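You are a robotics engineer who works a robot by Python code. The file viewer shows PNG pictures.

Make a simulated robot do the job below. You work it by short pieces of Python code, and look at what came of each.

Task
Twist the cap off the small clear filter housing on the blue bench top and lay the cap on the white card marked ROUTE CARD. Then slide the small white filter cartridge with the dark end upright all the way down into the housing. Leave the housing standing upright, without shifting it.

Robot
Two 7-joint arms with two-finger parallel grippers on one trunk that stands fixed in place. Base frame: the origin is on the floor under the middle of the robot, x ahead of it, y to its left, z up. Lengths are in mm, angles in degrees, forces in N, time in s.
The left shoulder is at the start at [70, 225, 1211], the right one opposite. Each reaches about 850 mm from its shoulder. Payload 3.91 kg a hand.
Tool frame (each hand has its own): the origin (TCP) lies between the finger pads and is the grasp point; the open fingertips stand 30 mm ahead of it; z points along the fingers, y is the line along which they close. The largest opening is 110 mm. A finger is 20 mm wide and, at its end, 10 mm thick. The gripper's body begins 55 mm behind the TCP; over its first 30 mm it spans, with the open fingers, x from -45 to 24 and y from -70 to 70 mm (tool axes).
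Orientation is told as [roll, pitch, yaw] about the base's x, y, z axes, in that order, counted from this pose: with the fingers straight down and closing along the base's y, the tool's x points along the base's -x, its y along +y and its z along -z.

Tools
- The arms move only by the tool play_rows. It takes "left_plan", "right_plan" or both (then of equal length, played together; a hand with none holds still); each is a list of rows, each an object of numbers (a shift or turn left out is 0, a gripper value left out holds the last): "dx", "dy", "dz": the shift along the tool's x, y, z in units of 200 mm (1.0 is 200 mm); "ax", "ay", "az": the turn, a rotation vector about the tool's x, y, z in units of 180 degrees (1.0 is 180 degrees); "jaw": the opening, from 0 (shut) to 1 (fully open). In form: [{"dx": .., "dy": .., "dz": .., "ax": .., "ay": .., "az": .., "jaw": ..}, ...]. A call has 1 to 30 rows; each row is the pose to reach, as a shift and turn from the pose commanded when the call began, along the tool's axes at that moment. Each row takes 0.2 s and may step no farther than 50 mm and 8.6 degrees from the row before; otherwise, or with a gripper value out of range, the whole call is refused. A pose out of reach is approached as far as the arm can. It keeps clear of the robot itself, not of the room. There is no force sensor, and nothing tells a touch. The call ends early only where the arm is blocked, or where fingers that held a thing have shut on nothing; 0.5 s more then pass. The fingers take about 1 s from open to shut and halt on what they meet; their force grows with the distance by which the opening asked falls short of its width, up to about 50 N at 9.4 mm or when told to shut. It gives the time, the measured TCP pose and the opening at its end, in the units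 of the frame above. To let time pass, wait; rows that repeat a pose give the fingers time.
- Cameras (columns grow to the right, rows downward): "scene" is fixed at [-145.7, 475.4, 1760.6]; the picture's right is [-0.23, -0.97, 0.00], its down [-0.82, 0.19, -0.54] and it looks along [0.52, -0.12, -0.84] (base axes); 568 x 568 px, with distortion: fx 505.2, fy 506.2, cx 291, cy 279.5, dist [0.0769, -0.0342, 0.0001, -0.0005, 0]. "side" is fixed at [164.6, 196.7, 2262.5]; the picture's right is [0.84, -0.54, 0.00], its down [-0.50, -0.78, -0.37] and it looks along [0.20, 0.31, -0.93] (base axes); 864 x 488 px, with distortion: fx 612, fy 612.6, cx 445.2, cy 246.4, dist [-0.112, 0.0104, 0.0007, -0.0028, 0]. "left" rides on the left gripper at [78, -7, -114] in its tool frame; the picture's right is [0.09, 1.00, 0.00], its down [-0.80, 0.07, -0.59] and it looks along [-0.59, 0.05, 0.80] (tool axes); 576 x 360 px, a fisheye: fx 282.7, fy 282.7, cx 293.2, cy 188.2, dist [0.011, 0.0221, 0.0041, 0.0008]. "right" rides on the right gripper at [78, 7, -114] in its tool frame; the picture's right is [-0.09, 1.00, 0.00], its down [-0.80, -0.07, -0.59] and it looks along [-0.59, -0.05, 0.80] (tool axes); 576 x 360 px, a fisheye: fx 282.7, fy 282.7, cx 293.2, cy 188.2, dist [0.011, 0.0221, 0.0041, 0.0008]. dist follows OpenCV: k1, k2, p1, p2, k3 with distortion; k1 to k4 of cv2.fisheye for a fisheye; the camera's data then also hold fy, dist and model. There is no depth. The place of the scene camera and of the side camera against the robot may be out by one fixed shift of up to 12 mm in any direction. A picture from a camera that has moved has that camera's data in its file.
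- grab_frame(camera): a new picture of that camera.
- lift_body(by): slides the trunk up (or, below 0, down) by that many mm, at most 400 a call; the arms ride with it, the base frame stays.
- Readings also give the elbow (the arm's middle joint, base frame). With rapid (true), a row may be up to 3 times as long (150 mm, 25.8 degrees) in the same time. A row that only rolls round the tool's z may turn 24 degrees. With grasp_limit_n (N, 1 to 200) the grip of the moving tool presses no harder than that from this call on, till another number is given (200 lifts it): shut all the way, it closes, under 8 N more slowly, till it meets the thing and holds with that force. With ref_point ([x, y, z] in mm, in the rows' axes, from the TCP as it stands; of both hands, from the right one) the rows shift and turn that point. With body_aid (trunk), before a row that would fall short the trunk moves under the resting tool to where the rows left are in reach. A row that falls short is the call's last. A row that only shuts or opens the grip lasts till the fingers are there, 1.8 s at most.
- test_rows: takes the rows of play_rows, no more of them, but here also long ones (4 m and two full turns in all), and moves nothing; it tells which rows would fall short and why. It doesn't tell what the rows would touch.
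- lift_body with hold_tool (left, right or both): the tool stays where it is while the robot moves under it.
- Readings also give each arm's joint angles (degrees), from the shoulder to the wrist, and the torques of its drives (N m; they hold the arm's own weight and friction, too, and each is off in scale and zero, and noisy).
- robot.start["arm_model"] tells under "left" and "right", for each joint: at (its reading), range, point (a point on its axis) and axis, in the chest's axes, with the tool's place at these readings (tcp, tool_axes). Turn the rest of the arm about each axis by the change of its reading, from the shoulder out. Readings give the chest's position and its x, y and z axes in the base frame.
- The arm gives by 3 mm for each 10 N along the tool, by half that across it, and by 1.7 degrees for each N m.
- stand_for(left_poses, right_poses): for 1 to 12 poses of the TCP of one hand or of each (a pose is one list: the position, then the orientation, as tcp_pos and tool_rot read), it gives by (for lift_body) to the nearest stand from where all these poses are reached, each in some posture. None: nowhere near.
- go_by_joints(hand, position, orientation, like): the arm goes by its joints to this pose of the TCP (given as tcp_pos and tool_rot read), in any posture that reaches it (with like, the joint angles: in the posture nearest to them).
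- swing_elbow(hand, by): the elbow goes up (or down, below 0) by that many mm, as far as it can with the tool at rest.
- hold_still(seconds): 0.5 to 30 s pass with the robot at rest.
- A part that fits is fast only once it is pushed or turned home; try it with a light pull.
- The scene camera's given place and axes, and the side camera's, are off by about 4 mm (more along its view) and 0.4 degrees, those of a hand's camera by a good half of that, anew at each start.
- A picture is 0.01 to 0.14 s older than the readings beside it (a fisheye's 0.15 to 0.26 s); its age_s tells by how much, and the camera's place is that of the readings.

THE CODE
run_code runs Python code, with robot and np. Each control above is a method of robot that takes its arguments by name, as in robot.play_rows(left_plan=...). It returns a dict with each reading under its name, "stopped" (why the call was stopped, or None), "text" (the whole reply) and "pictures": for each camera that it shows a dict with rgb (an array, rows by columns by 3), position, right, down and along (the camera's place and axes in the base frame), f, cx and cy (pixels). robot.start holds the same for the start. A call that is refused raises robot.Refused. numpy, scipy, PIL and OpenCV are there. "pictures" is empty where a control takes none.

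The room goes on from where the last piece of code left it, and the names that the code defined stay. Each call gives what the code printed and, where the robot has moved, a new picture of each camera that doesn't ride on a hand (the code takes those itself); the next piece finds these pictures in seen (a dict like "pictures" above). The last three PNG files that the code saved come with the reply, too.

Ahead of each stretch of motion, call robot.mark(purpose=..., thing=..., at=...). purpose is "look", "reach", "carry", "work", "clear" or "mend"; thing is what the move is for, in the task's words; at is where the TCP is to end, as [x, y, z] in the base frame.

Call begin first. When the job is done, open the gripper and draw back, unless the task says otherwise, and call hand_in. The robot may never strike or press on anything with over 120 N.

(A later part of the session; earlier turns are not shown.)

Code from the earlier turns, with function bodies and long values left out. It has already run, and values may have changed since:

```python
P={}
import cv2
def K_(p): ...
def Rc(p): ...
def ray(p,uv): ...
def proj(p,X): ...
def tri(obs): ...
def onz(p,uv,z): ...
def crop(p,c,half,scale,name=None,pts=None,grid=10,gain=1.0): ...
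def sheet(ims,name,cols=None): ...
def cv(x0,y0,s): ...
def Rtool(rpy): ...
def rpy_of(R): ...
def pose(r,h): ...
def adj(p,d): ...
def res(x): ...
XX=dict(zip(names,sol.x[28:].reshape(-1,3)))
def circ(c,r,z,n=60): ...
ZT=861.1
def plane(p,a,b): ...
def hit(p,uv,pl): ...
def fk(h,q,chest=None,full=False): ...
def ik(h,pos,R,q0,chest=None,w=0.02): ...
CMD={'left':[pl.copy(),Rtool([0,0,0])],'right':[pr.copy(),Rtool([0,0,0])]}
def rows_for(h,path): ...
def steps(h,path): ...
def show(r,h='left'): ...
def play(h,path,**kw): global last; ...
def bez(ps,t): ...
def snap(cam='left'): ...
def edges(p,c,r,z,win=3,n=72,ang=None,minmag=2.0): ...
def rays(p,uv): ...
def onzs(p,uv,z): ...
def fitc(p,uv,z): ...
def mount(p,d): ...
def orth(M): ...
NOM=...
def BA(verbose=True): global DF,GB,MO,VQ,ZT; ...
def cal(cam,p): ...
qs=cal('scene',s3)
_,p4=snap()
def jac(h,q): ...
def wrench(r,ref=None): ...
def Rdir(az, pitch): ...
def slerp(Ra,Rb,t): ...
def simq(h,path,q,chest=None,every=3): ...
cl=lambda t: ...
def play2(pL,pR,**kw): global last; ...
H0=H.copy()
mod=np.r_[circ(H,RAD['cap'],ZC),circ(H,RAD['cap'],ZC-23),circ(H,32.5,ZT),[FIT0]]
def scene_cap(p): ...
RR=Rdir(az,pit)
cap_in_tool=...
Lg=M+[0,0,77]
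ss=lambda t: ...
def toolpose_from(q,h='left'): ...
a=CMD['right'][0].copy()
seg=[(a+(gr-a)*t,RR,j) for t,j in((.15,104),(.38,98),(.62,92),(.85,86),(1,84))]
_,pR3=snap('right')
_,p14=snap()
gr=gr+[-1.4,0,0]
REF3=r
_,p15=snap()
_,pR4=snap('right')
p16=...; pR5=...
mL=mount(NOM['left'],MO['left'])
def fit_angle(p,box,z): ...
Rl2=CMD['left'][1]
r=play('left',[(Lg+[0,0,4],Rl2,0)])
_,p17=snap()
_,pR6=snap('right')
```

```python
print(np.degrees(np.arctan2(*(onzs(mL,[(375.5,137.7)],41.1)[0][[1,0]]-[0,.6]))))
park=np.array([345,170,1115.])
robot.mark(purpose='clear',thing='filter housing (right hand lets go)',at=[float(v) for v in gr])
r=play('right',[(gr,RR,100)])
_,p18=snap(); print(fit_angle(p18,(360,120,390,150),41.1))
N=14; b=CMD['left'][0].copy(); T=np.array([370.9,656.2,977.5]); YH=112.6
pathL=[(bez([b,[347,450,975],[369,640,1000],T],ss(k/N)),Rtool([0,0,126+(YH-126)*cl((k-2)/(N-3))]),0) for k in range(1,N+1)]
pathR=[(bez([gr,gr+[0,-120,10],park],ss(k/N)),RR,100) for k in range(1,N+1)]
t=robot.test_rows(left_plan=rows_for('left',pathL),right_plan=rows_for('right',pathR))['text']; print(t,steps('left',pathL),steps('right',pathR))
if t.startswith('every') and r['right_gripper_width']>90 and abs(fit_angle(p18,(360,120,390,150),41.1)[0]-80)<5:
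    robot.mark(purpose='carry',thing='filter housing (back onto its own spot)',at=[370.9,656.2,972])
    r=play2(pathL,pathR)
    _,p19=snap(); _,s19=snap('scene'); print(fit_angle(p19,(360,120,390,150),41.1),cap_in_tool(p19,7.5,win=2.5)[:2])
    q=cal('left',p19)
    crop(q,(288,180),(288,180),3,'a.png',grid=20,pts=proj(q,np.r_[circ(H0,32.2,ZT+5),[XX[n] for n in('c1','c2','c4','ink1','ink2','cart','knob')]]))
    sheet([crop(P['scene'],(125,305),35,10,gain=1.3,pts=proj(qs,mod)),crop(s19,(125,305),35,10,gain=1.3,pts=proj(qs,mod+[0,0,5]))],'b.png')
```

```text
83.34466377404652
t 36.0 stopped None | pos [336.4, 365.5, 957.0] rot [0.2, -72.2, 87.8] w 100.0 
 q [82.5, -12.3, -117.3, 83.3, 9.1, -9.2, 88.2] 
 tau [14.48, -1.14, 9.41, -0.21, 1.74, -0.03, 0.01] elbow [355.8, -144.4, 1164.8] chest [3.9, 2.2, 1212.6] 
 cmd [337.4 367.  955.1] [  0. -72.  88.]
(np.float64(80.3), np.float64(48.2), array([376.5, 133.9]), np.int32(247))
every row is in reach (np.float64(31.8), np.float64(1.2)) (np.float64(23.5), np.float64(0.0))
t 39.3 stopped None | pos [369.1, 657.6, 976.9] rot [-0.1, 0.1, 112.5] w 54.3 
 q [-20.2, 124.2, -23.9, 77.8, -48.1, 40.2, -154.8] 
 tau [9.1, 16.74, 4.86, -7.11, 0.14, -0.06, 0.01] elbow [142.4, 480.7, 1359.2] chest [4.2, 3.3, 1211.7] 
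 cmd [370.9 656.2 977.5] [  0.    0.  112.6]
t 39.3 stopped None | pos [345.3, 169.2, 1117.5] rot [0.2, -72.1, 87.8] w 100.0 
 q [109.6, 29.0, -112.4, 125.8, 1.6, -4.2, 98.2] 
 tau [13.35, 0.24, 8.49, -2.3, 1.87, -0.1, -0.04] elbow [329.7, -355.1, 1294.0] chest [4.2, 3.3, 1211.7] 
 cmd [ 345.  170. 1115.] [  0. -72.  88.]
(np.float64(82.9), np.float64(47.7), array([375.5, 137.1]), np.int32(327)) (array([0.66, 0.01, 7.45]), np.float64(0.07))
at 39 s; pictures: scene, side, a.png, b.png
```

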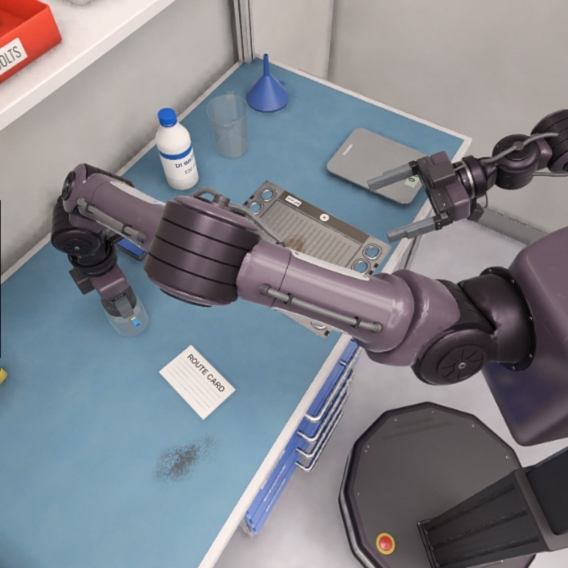

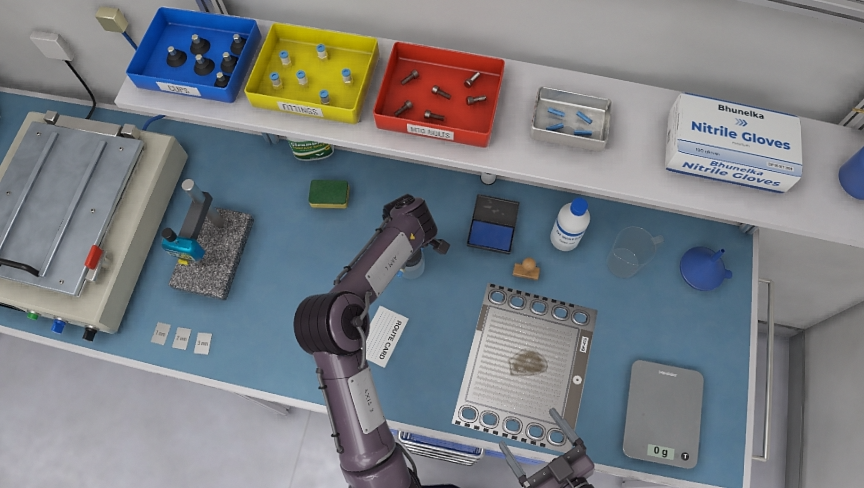

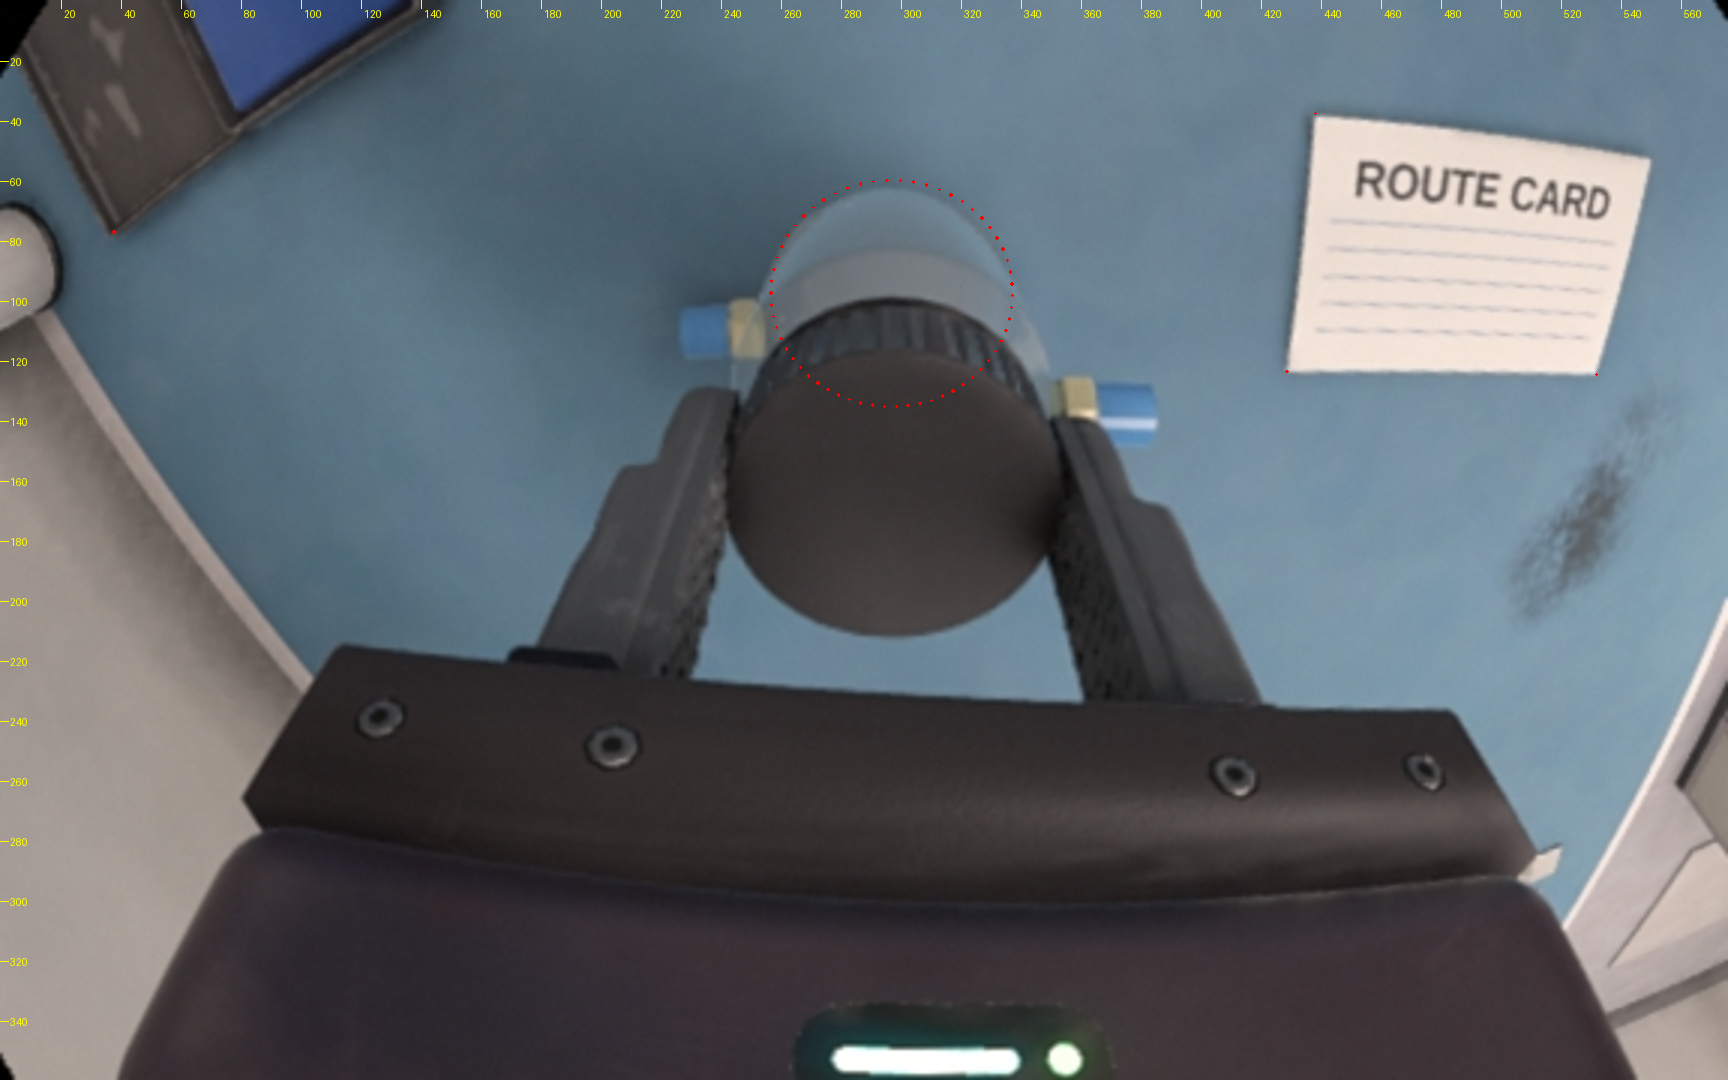

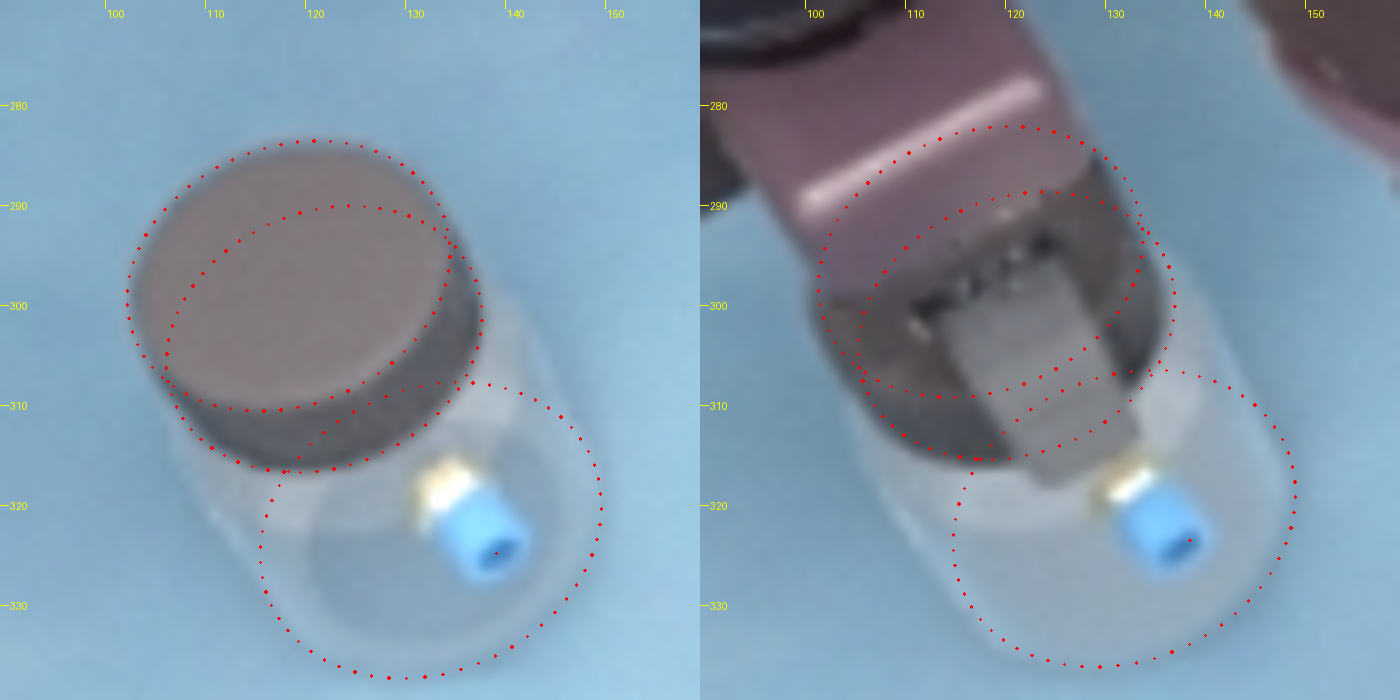

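```python
REF4=last
G=np.array([372.1,654.4,971.9]); Rh=Rtool([0,0,YH])
r=play('left',[(G+[0,0,3],Rh,0),(G+[0,0,0],Rh,0),(G+[0,0,-4.5],Rh,0)]); print(wrench(r,REF4))
_,s20=snap('scene'); _,p20=snap()
robot.mark(purpose='work',thing='cap of the filter housing (unscrew)',at=[float(v) for v in G])
r=play('left',[(G+[0,0,-4.5],Rtool([0,0,YH+a_]),0) for a_ in(6,14,22,28)]); print(wrench(r,REF4))
_,s21=snap('scene'); _,p21=snap()
sheet([crop(p,(125,305),35,9,gain=1.3,pts=proj(qs,mod)) for p in(P['scene'],s20,s21)],'b.png')
sheet([crop(p,(300,130),(110,90),4) for p in(p20,p21)],'a.png')
```

```text
t 40.3 stopped None | pos [371.4, 654.5, 971.3] rot [-0.4, -0.2, 112.5] w 54.3 
 q [-21.4, 123.7, -22.9, 77.7, -47.5, 39.5, -154.1] 
 tau [7.49, 13.61, 4.15, -4.97, 0.25, 0.16, -0.05] elbow [143.3, 480.6, 1356.1] chest [2.5, 1.4, 1211.3] 
 cmd [372.1 654.4 967.4] [  0.    0.  112.6]
[-0.61 -1.8  -6.83  0.11 -0.27 -0.06]
t 41.7 stopped None | pos [371.6, 654.5, 971.6] rot [-0.4, -0.1, 140.4] w 54.3 
 q [-20.3, 120.1, -18.5, 75.9, -55.0, 36.4, -131.2] 
 tau [7.22, 13.1, 3.69, -3.75, 0.13, -0.04, 0.06] elbow [138.7, 487.8, 1340.5] chest [2.6, 1.2, 1211.2] 
 cmd [372.1 654.4 967.4] [  0.    0.  140.6]
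[-1.21 -5.18 -8.9   0.96 -0.4   0.05]
at 42 s; pictures: scene, side, b.png, a.png
```

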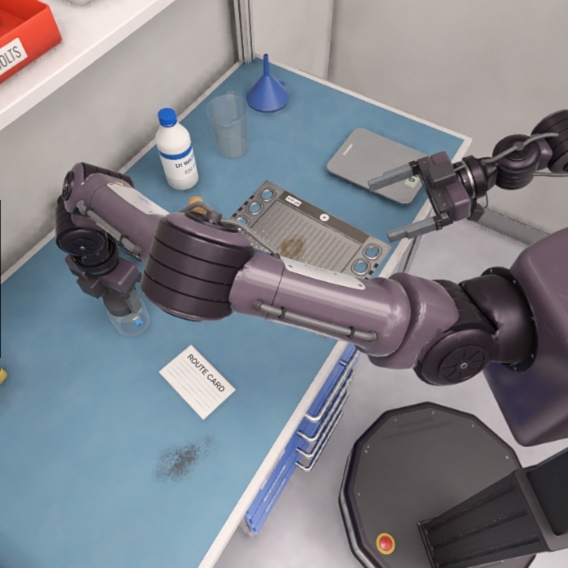

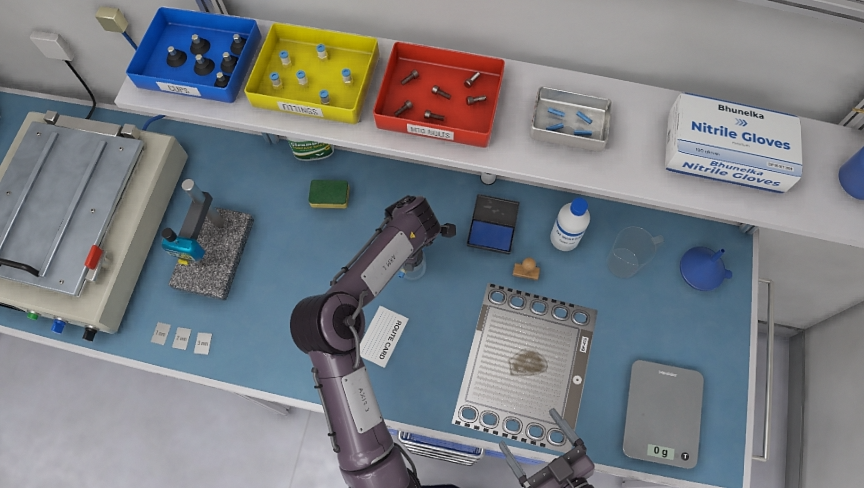

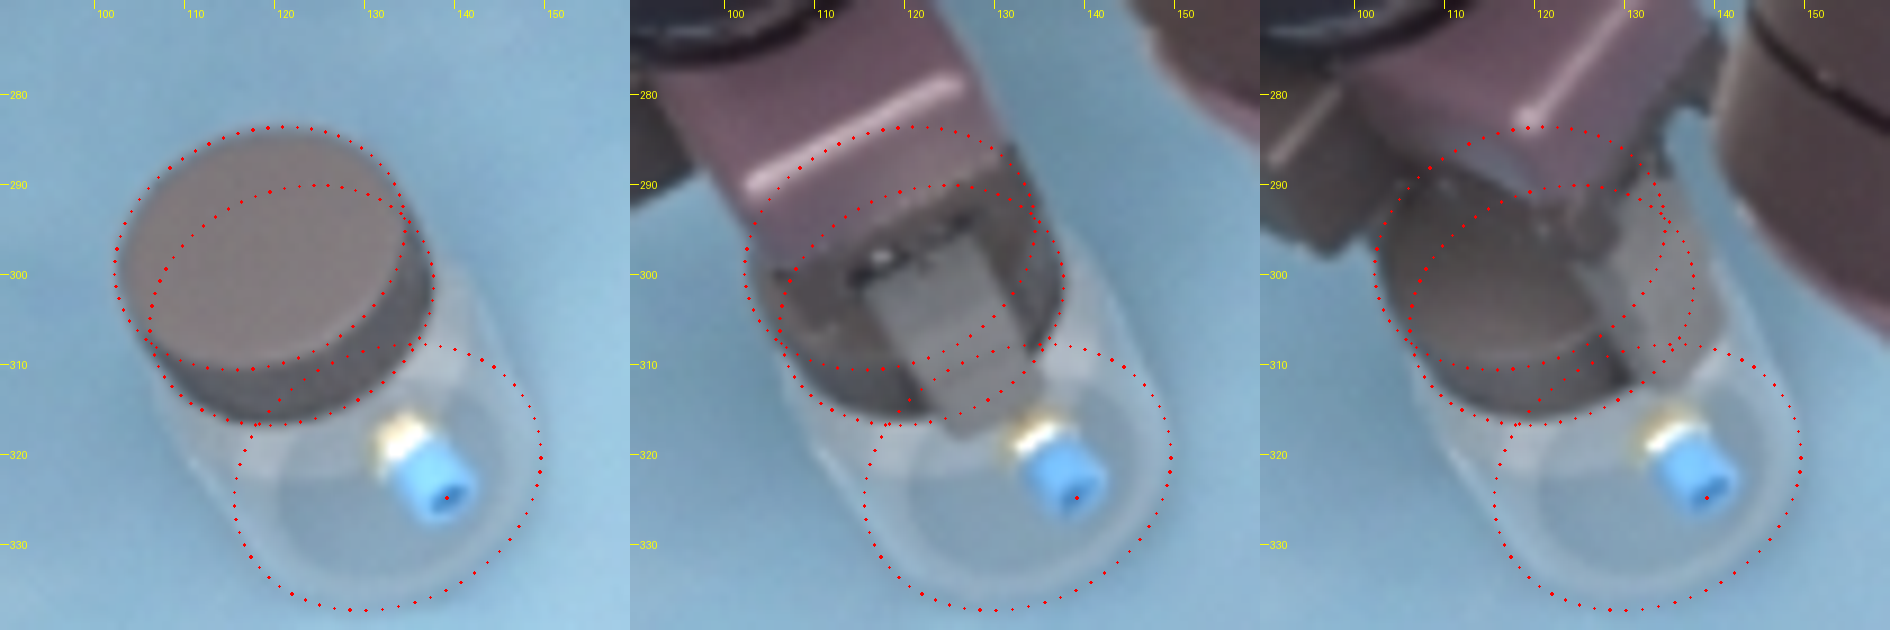

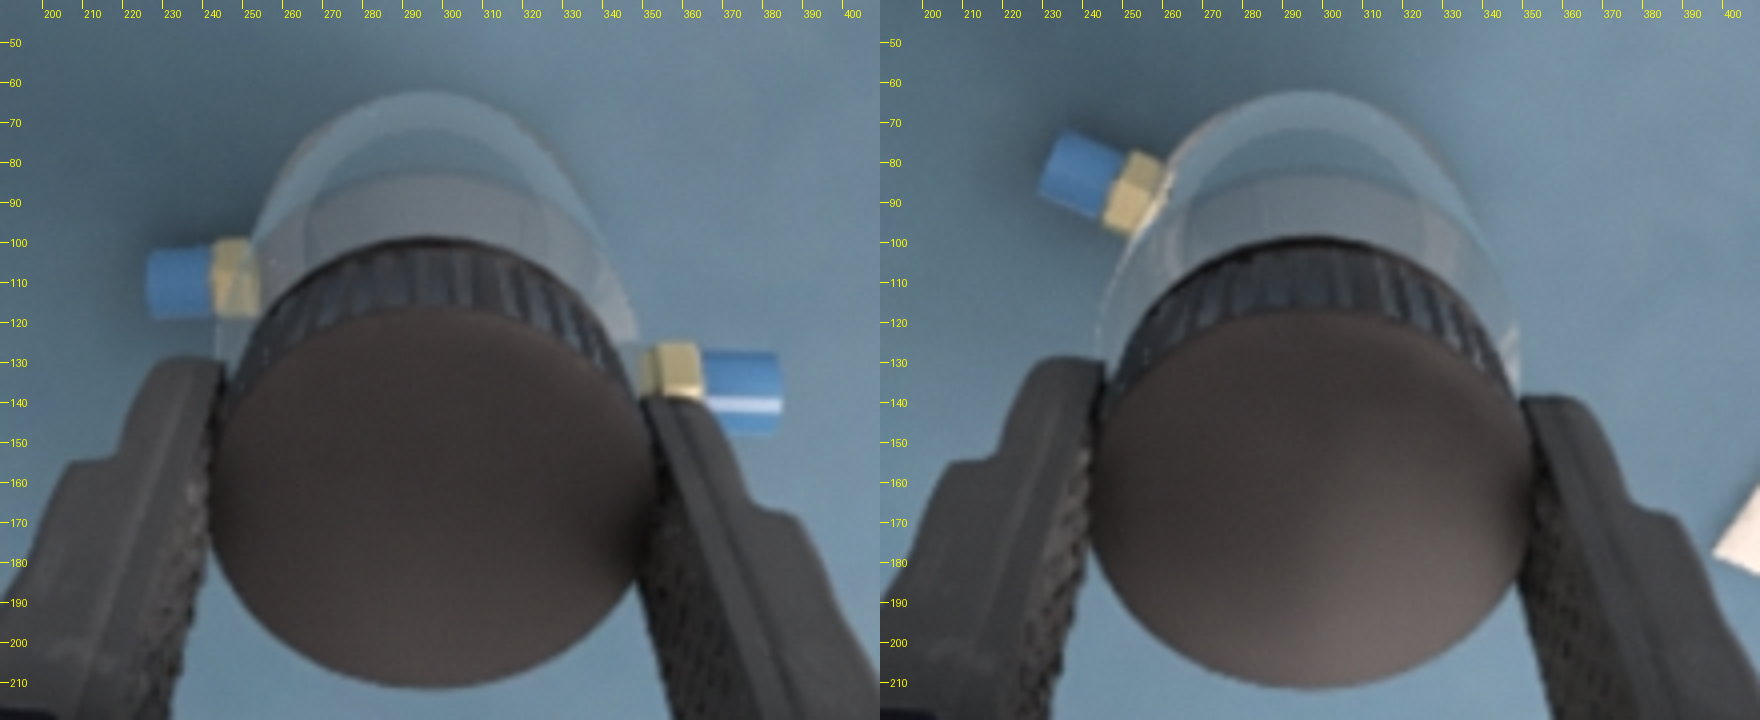

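```python
A0=28
seg=[(G+[0,0,-4.5],Rtool([0,0,YH+A0+a_]),0) for a_ in(10,26,44,62,80,98,116,134,152,164,170)]
t=robot.test_rows(left_plan=rows_for('left',seg))['text']; print(t)
r=play('left',seg); A0+=170; print(wrench(r,REF4),r["left joints allow a turn about the tool's z of"])
_,s22=snap('scene'); _,p22=snap()
sheet([crop(p,(125,305),35,9,gain=1.3,pts=proj(qs,mod)) for p in(P['scene'],s22)],'b.png')
sheet([crop(p,(300,130),(110,90),4) for p in(p21,p22)],'a.png')
```

```text
every row is in reach
t 44.2 stopped None | pos [371.5, 655.9, 972.2] rot [0.0, 0.2, -49.6] w 54.3 
 q [-20.2, 111.5, -5.9, 70.7, -70.4, 27.7, 28.9] 
 tau [7.17, 13.14, 4.9, -2.74, 0.86, -0.06, 0.06] elbow [127.2, 505.6, 1306.8] chest [3.4, 0.6, 1211.4] 
 cmd [372.1 654.4 967.4] [  0.    0.  -49.4]
[  4.4   -8.82 -11.14   1.78   0.21   0.05] [260.0, -150.0]
at 44 s; pictures: scene, side, b.png, a.png
```

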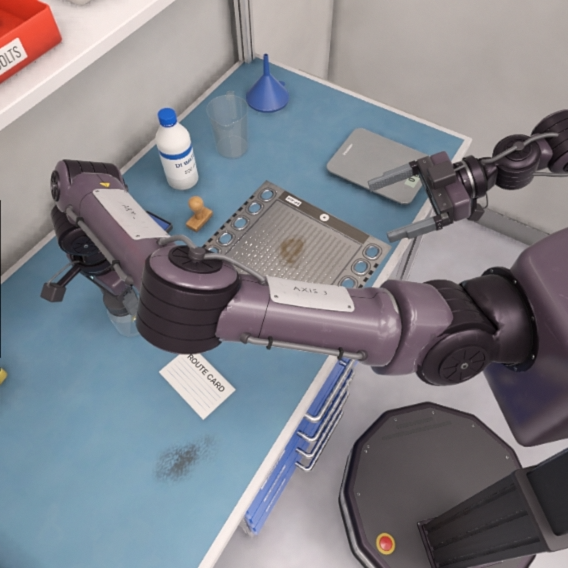

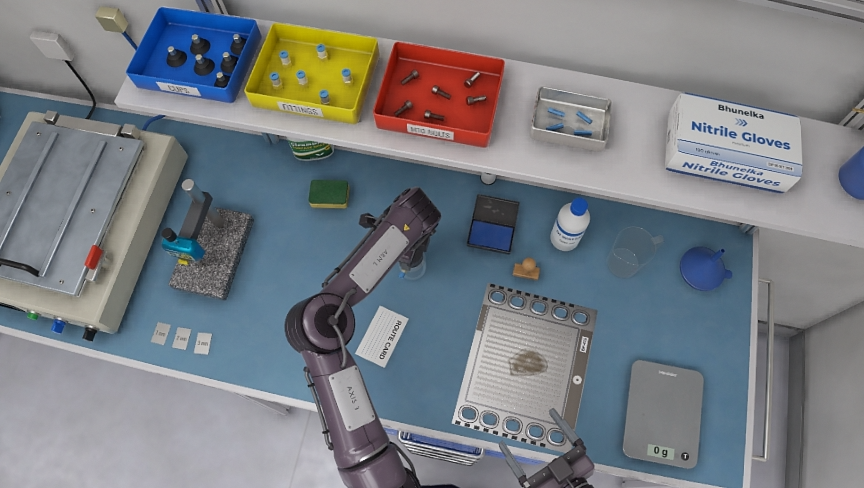

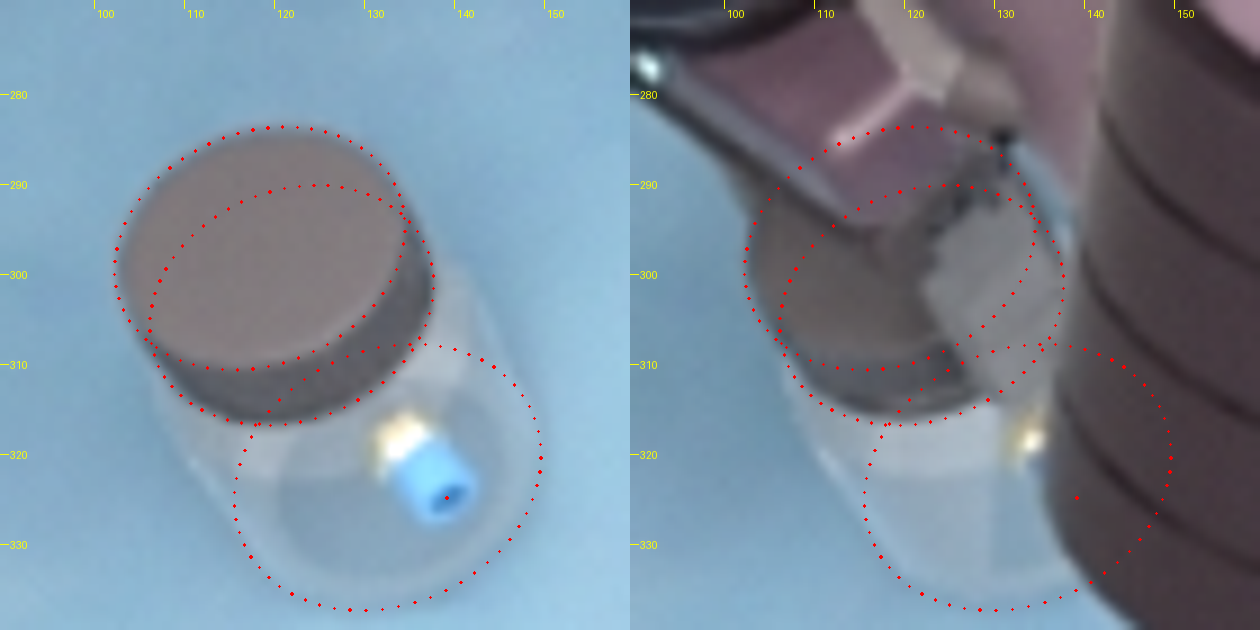

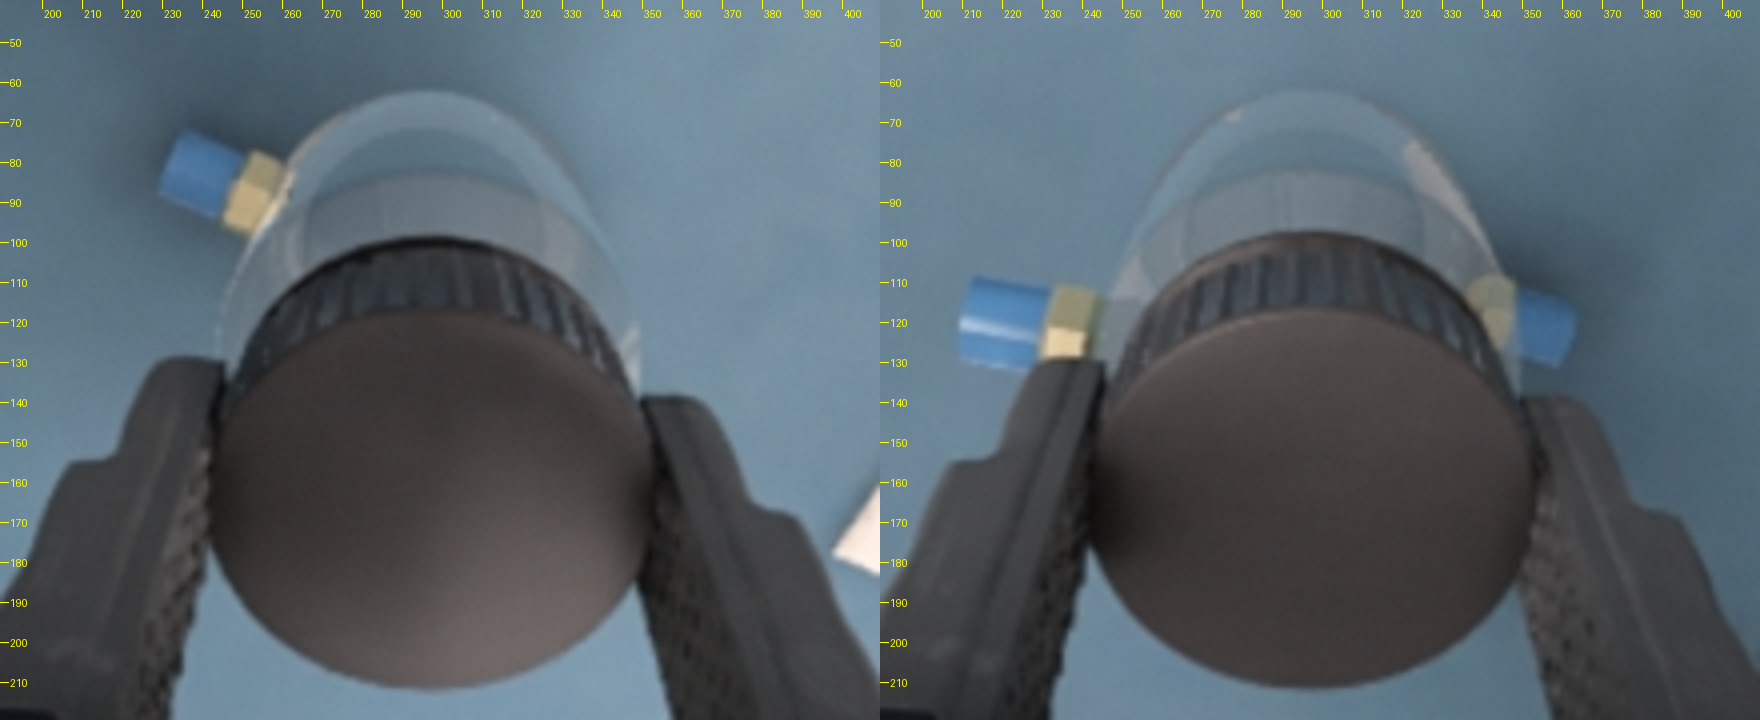

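```python
seg=[(G+[0,0,-3],Rtool([0,0,YH+A0+a_]),0) for a_ in(8,24,42,60,78,96,114,128,136)]
t=robot.test_rows(left_plan=rows_for('left',seg))['text']; print(t)
if t.startswith('every'):
    r=play('left',seg); A0+=136; print(wrench(r,REF4),r["left joints allow a turn about the tool's z of"])
    _,s23=snap('scene'); _,p23=snap()
    sheet([crop(p,(125,305),35,9,gain=1.3,pts=proj(qs,mod)) for p in(P['scene'],s23)],'b.png')
    sheet([crop(p,(300,130),(110,90),4) for p in(p22,p23)],'a.png')
```

```text
every row is in reach
t 46.3 stopped None | pos [373.4, 655.7, 972.3] rot [0.0, -0.1, 86.2] w 54.3 
 q [-20.9, 107.5, 0.9, 68.9, -76.0, 22.6, 161.4] 
 tau [6.6, 14.1, 5.46, -2.71, 0.49, 0.12, 0.02] elbow [119.2, 512.6, 1287.8] chest [3.7, 0.9, 1211.3] 
 cmd [372.1 654.4 968.9] [ 0.   0.  86.6]
[ 5.69 -9.96 -9.01  1.74  0.86  0.02] [360.0, -10.0]
at 46 s; pictures: scene, side, b.png, a.png
```

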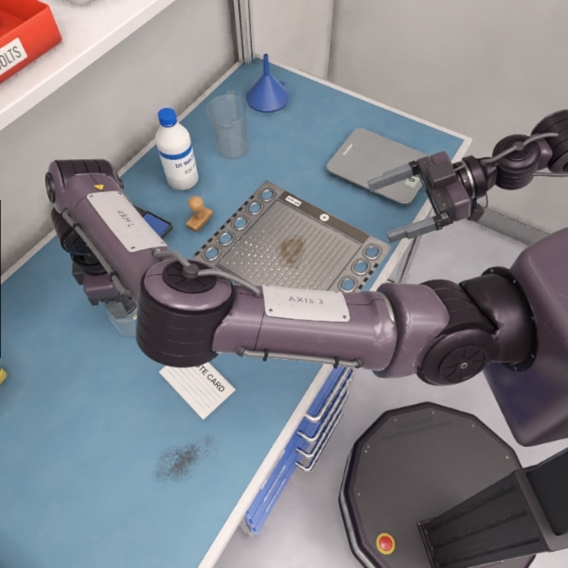

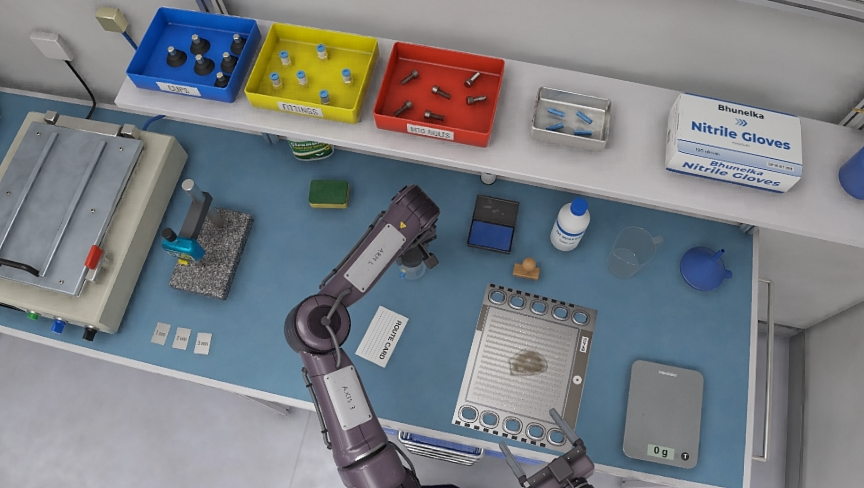

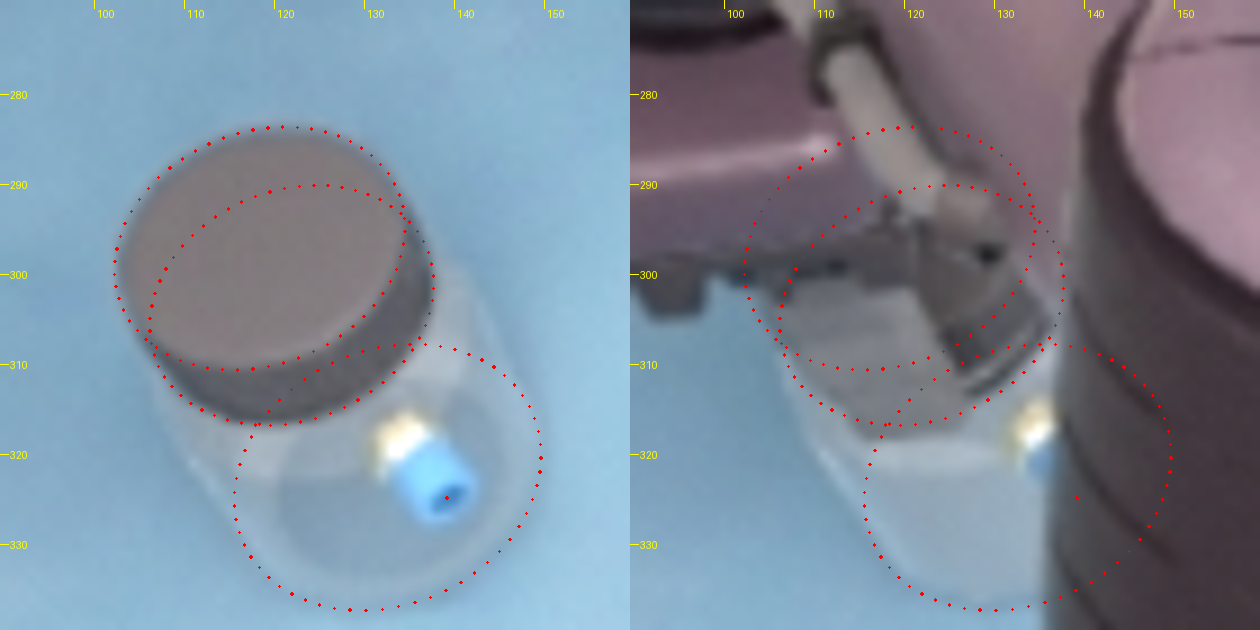

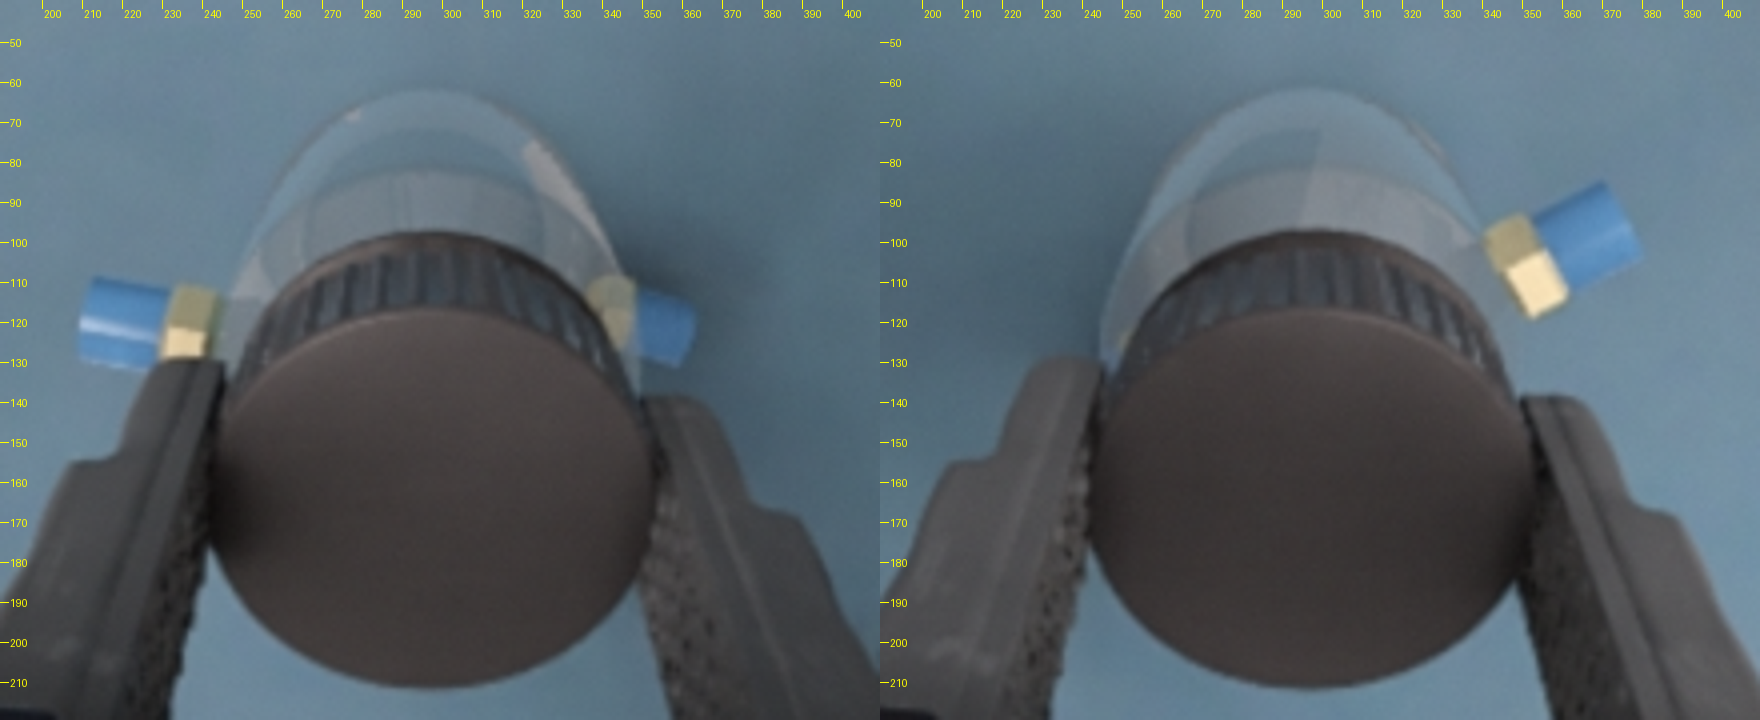

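```python
print(fit_angle(p23,(345,78,390,120),43.3))
Rc2=CMD['left'][1]
cardc=np.mean([XX[n] for n in('c1','c2','c3','c4')],0); print(cardc)
robot.mark(purpose='carry',thing='cap (onto the ROUTE CARD)',at=[float(cardc[0]),float(cardc[1]),894])
r=play('left',[(G+[0.3,0.5,dz],Rc2,0) for dz in(1,5,10)])
_,s24=snap('scene'); _,p24=snap()
sheet([crop(p,(125,305),35,9,gain=1.3,pts=proj(qs,mod)) for p in(s23,s24)],'b.png')
sheet([crop(p,(300,130),(110,90),4) for p in(p23,p24)],'a.png')
```

```text
(np.float64(52.4), np.float64(47.4), array([366.9,  98.1]), np.int32(461))
[223.17865061 550.43705509 863.81519604]
t 47.4 stopped None | pos [372.0, 656.9, 980.7] rot [0.0, -0.1, 86.3] w 54.3 
 q [-18.7, 108.4, -0.7, 69.3, -76.8, 23.2, 161.4] 
 tau [9.13, 17.81, 6.58, -3.86, 0.02, -0.02, -0.04] elbow [118.4, 512.8, 1296.0] chest [3.2, 1.7, 1210.8] 
 cmd [372.4 654.9 981.9] [ 0.   0.  86.6]
at 47 s; pictures: scene, side, b.png, a.png
```

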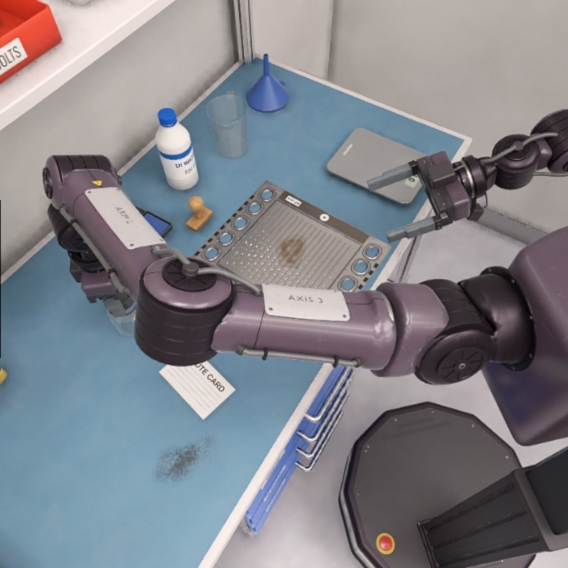

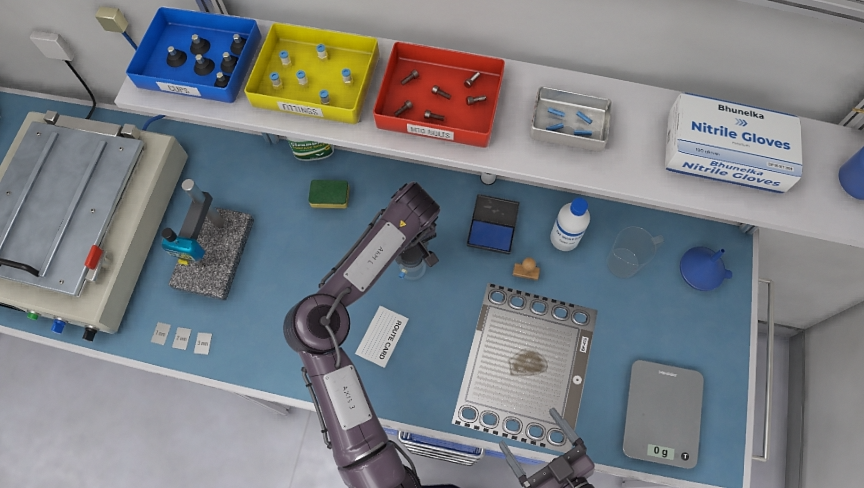

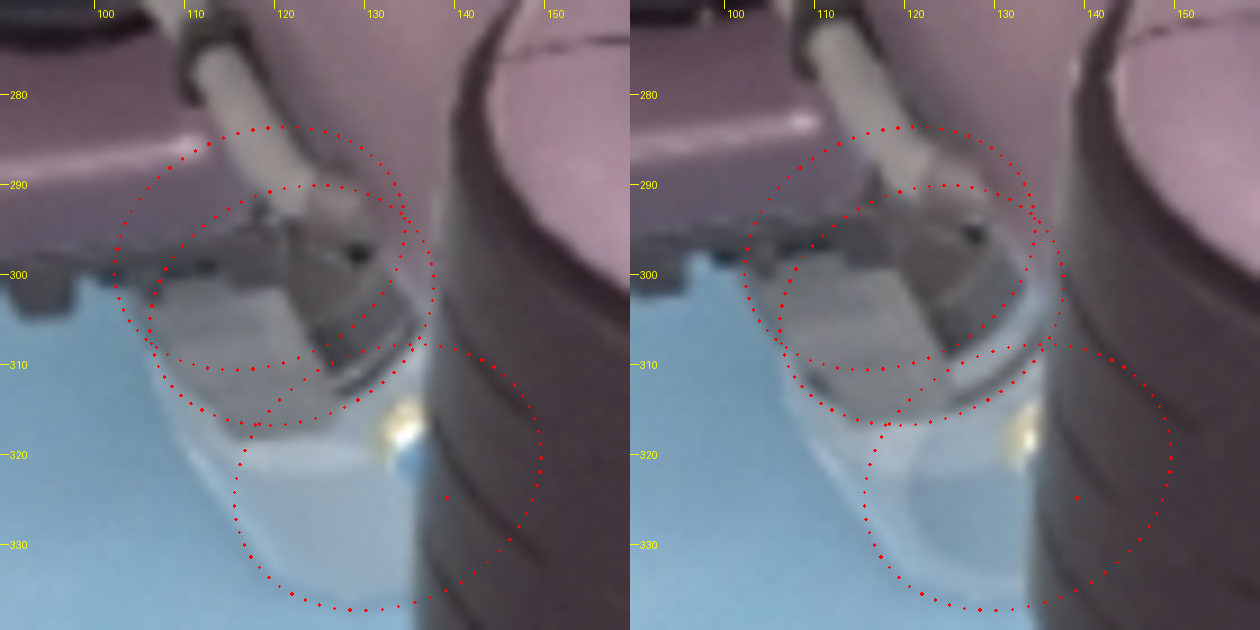

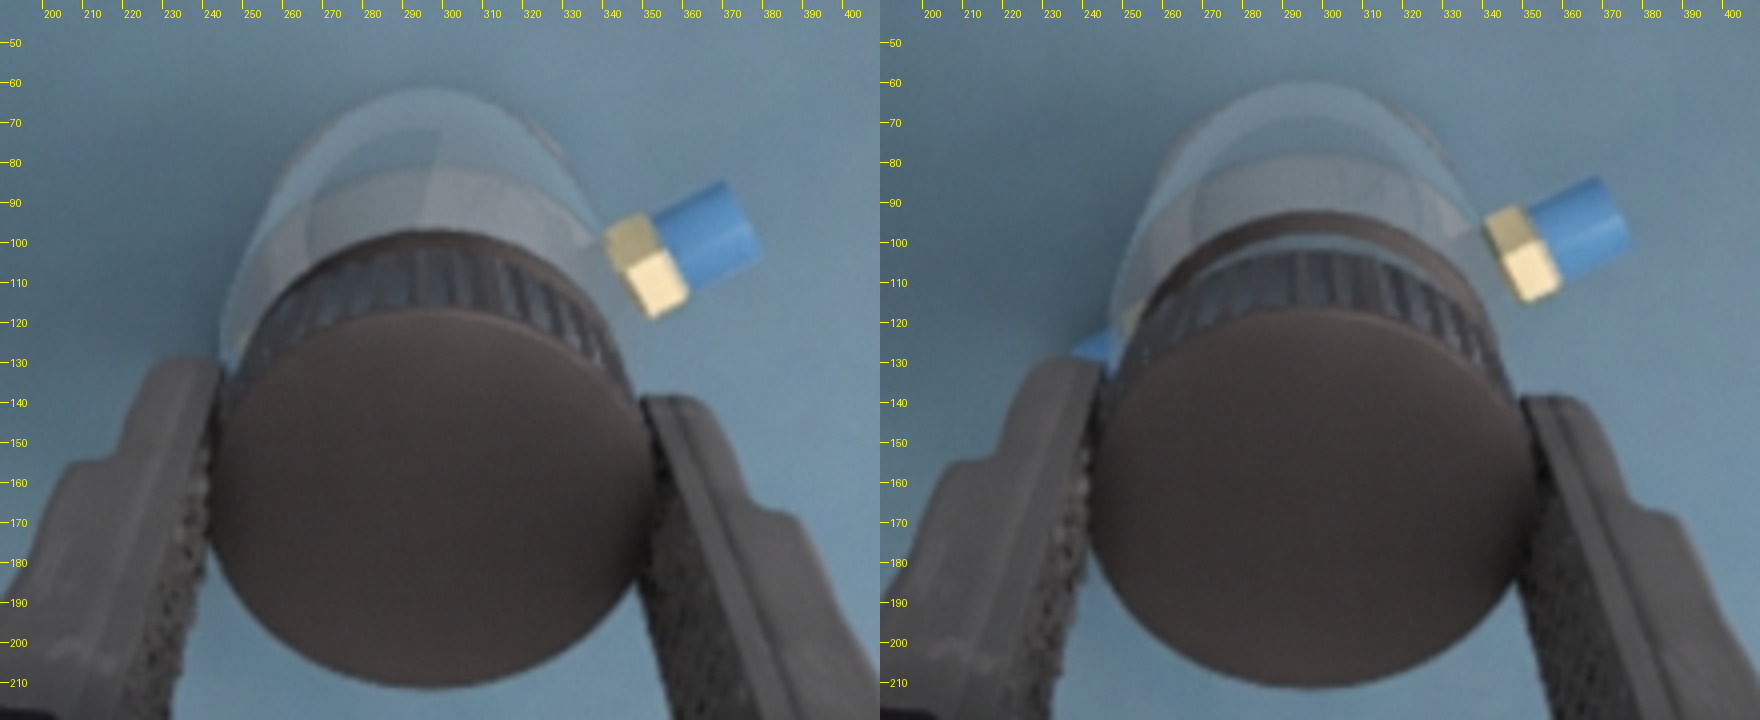

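```python
b=CMD['left'][0].copy(); y0=86.6; yE=-30
top=b+[0,0,22]; E=np.r_[cardc[:2],901]; N=15
seg=[(b+[0,0,10],Rc2,0),(top,Rc2,0)]+[(bez([top,top+[-10,-8,35],[235,560,1020],[E[0],E[1],975],E],ss(k/N)),Rtool([0,0,y0+(yE-y0)*cl(k/14)]),0) for k in range(1,N+1)]
for it in seg: print(it[0].round(),round(np.linalg.norm(it[0][:2]-H0)),end='; ')
t=robot.test_rows(left_plan=rows_for('left',seg))['text']; print(t,steps('left',seg))
simq('left',seg,last['left_joint angles'],every=4)
if t.startswith('every'):
    r=play('left',seg); REF5=r
    _,p25=snap(); _,s25=snap('scene'); _,d25=snap('side'); q=cal('left',p25)
    crop(q,(288,180),(288,180),3,'a.png',grid=20,pts=proj(q,np.r_[circ(H0,32.2,ZT),circ(H0,25,959),[XX[n] for n in('c1','c2','c3','c4')]]))
    sheet([crop(s25,(125,305),35,9,gain=1.3),crop(d25,(411,262),35,9,gain=1.3)],'b.png')
```

```text
[372. 655. 992.] 2; [ 372.  655. 1004.] 2; [ 370.  653. 1009.] 4; [ 364.  649. 1014.] 11; [ 353.  641. 1018.] 24; [ 338.  631. 1020.] 41; [ 320.  618. 1020.] 63; [ 301.  605. 1016.] 87; [ 281.  591. 1009.] 111; [ 263.  579. 1000.] 133; [249. 568. 988.] 151; [238. 561. 973.] 164; [230. 556. 958.] 173; [226. 553. 942.] 178; [224. 551. 926.] 181; [223. 551. 912.] 182; [223. 550. 901.] 182; every row is in reach (np.float64(24.8), np.float64(8.3))
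0 [372. 655. 992.] [-20. 110.   0.  68. -77.  25. 161.] 0.0 elb [ 125.  507. 1299.] J5 [ 381.  624. 1250.] J6 [ 372.  655. 1182.]
4 [ 353.  641. 1018.] [ -4. 111. -12.  76. -80.  25. 138.] 0.0 elb [  98.  506. 1315.] J5 [ 361.  611. 1276.] J6 [ 353.  641. 1208.]
8 [ 281.  591. 1009.] [ 25. 123. -45. 102. -68.  26. 116.] 0.0 elb [  21.  484. 1355.] J5 [ 282.  558. 1267.] J6 [ 281.  591. 1199.]
12 [230. 556. 958.] [ 29. 129. -60. 116. -53.  20.  89.] 0.0 elb [  -5.  468. 1371.] J5 [ 229.  530. 1218.] J6 [ 230.  556. 1148.]
16 [223. 550. 901.] [ 24. 125. -65. 116. -44.  14.  65.] 0.0 elb [  16.  482. 1356.] J5 [ 221.  532. 1164.] J6 [ 223.  550. 1091.]
t 51.3 stopped None | pos [222.9, 551.8, 898.9] rot [0.2, 0.0, -30.1] w 54.3 
 q [21.3, 125.7, -65.1, 116.4, -41.7, 14.1, 66.2] 
 tau [2.33, 13.83, 5.33, -2.99, 0.02, 0.02, -0.1] elbow [19.1, 479.1, 1363.4] chest [3.0, 3.4, 1211.2] 
 cmd [223.2 550.4 901. ] [  0.   0. -30.]
at 51 s; pictures: scene, side, a.png, b.png
```

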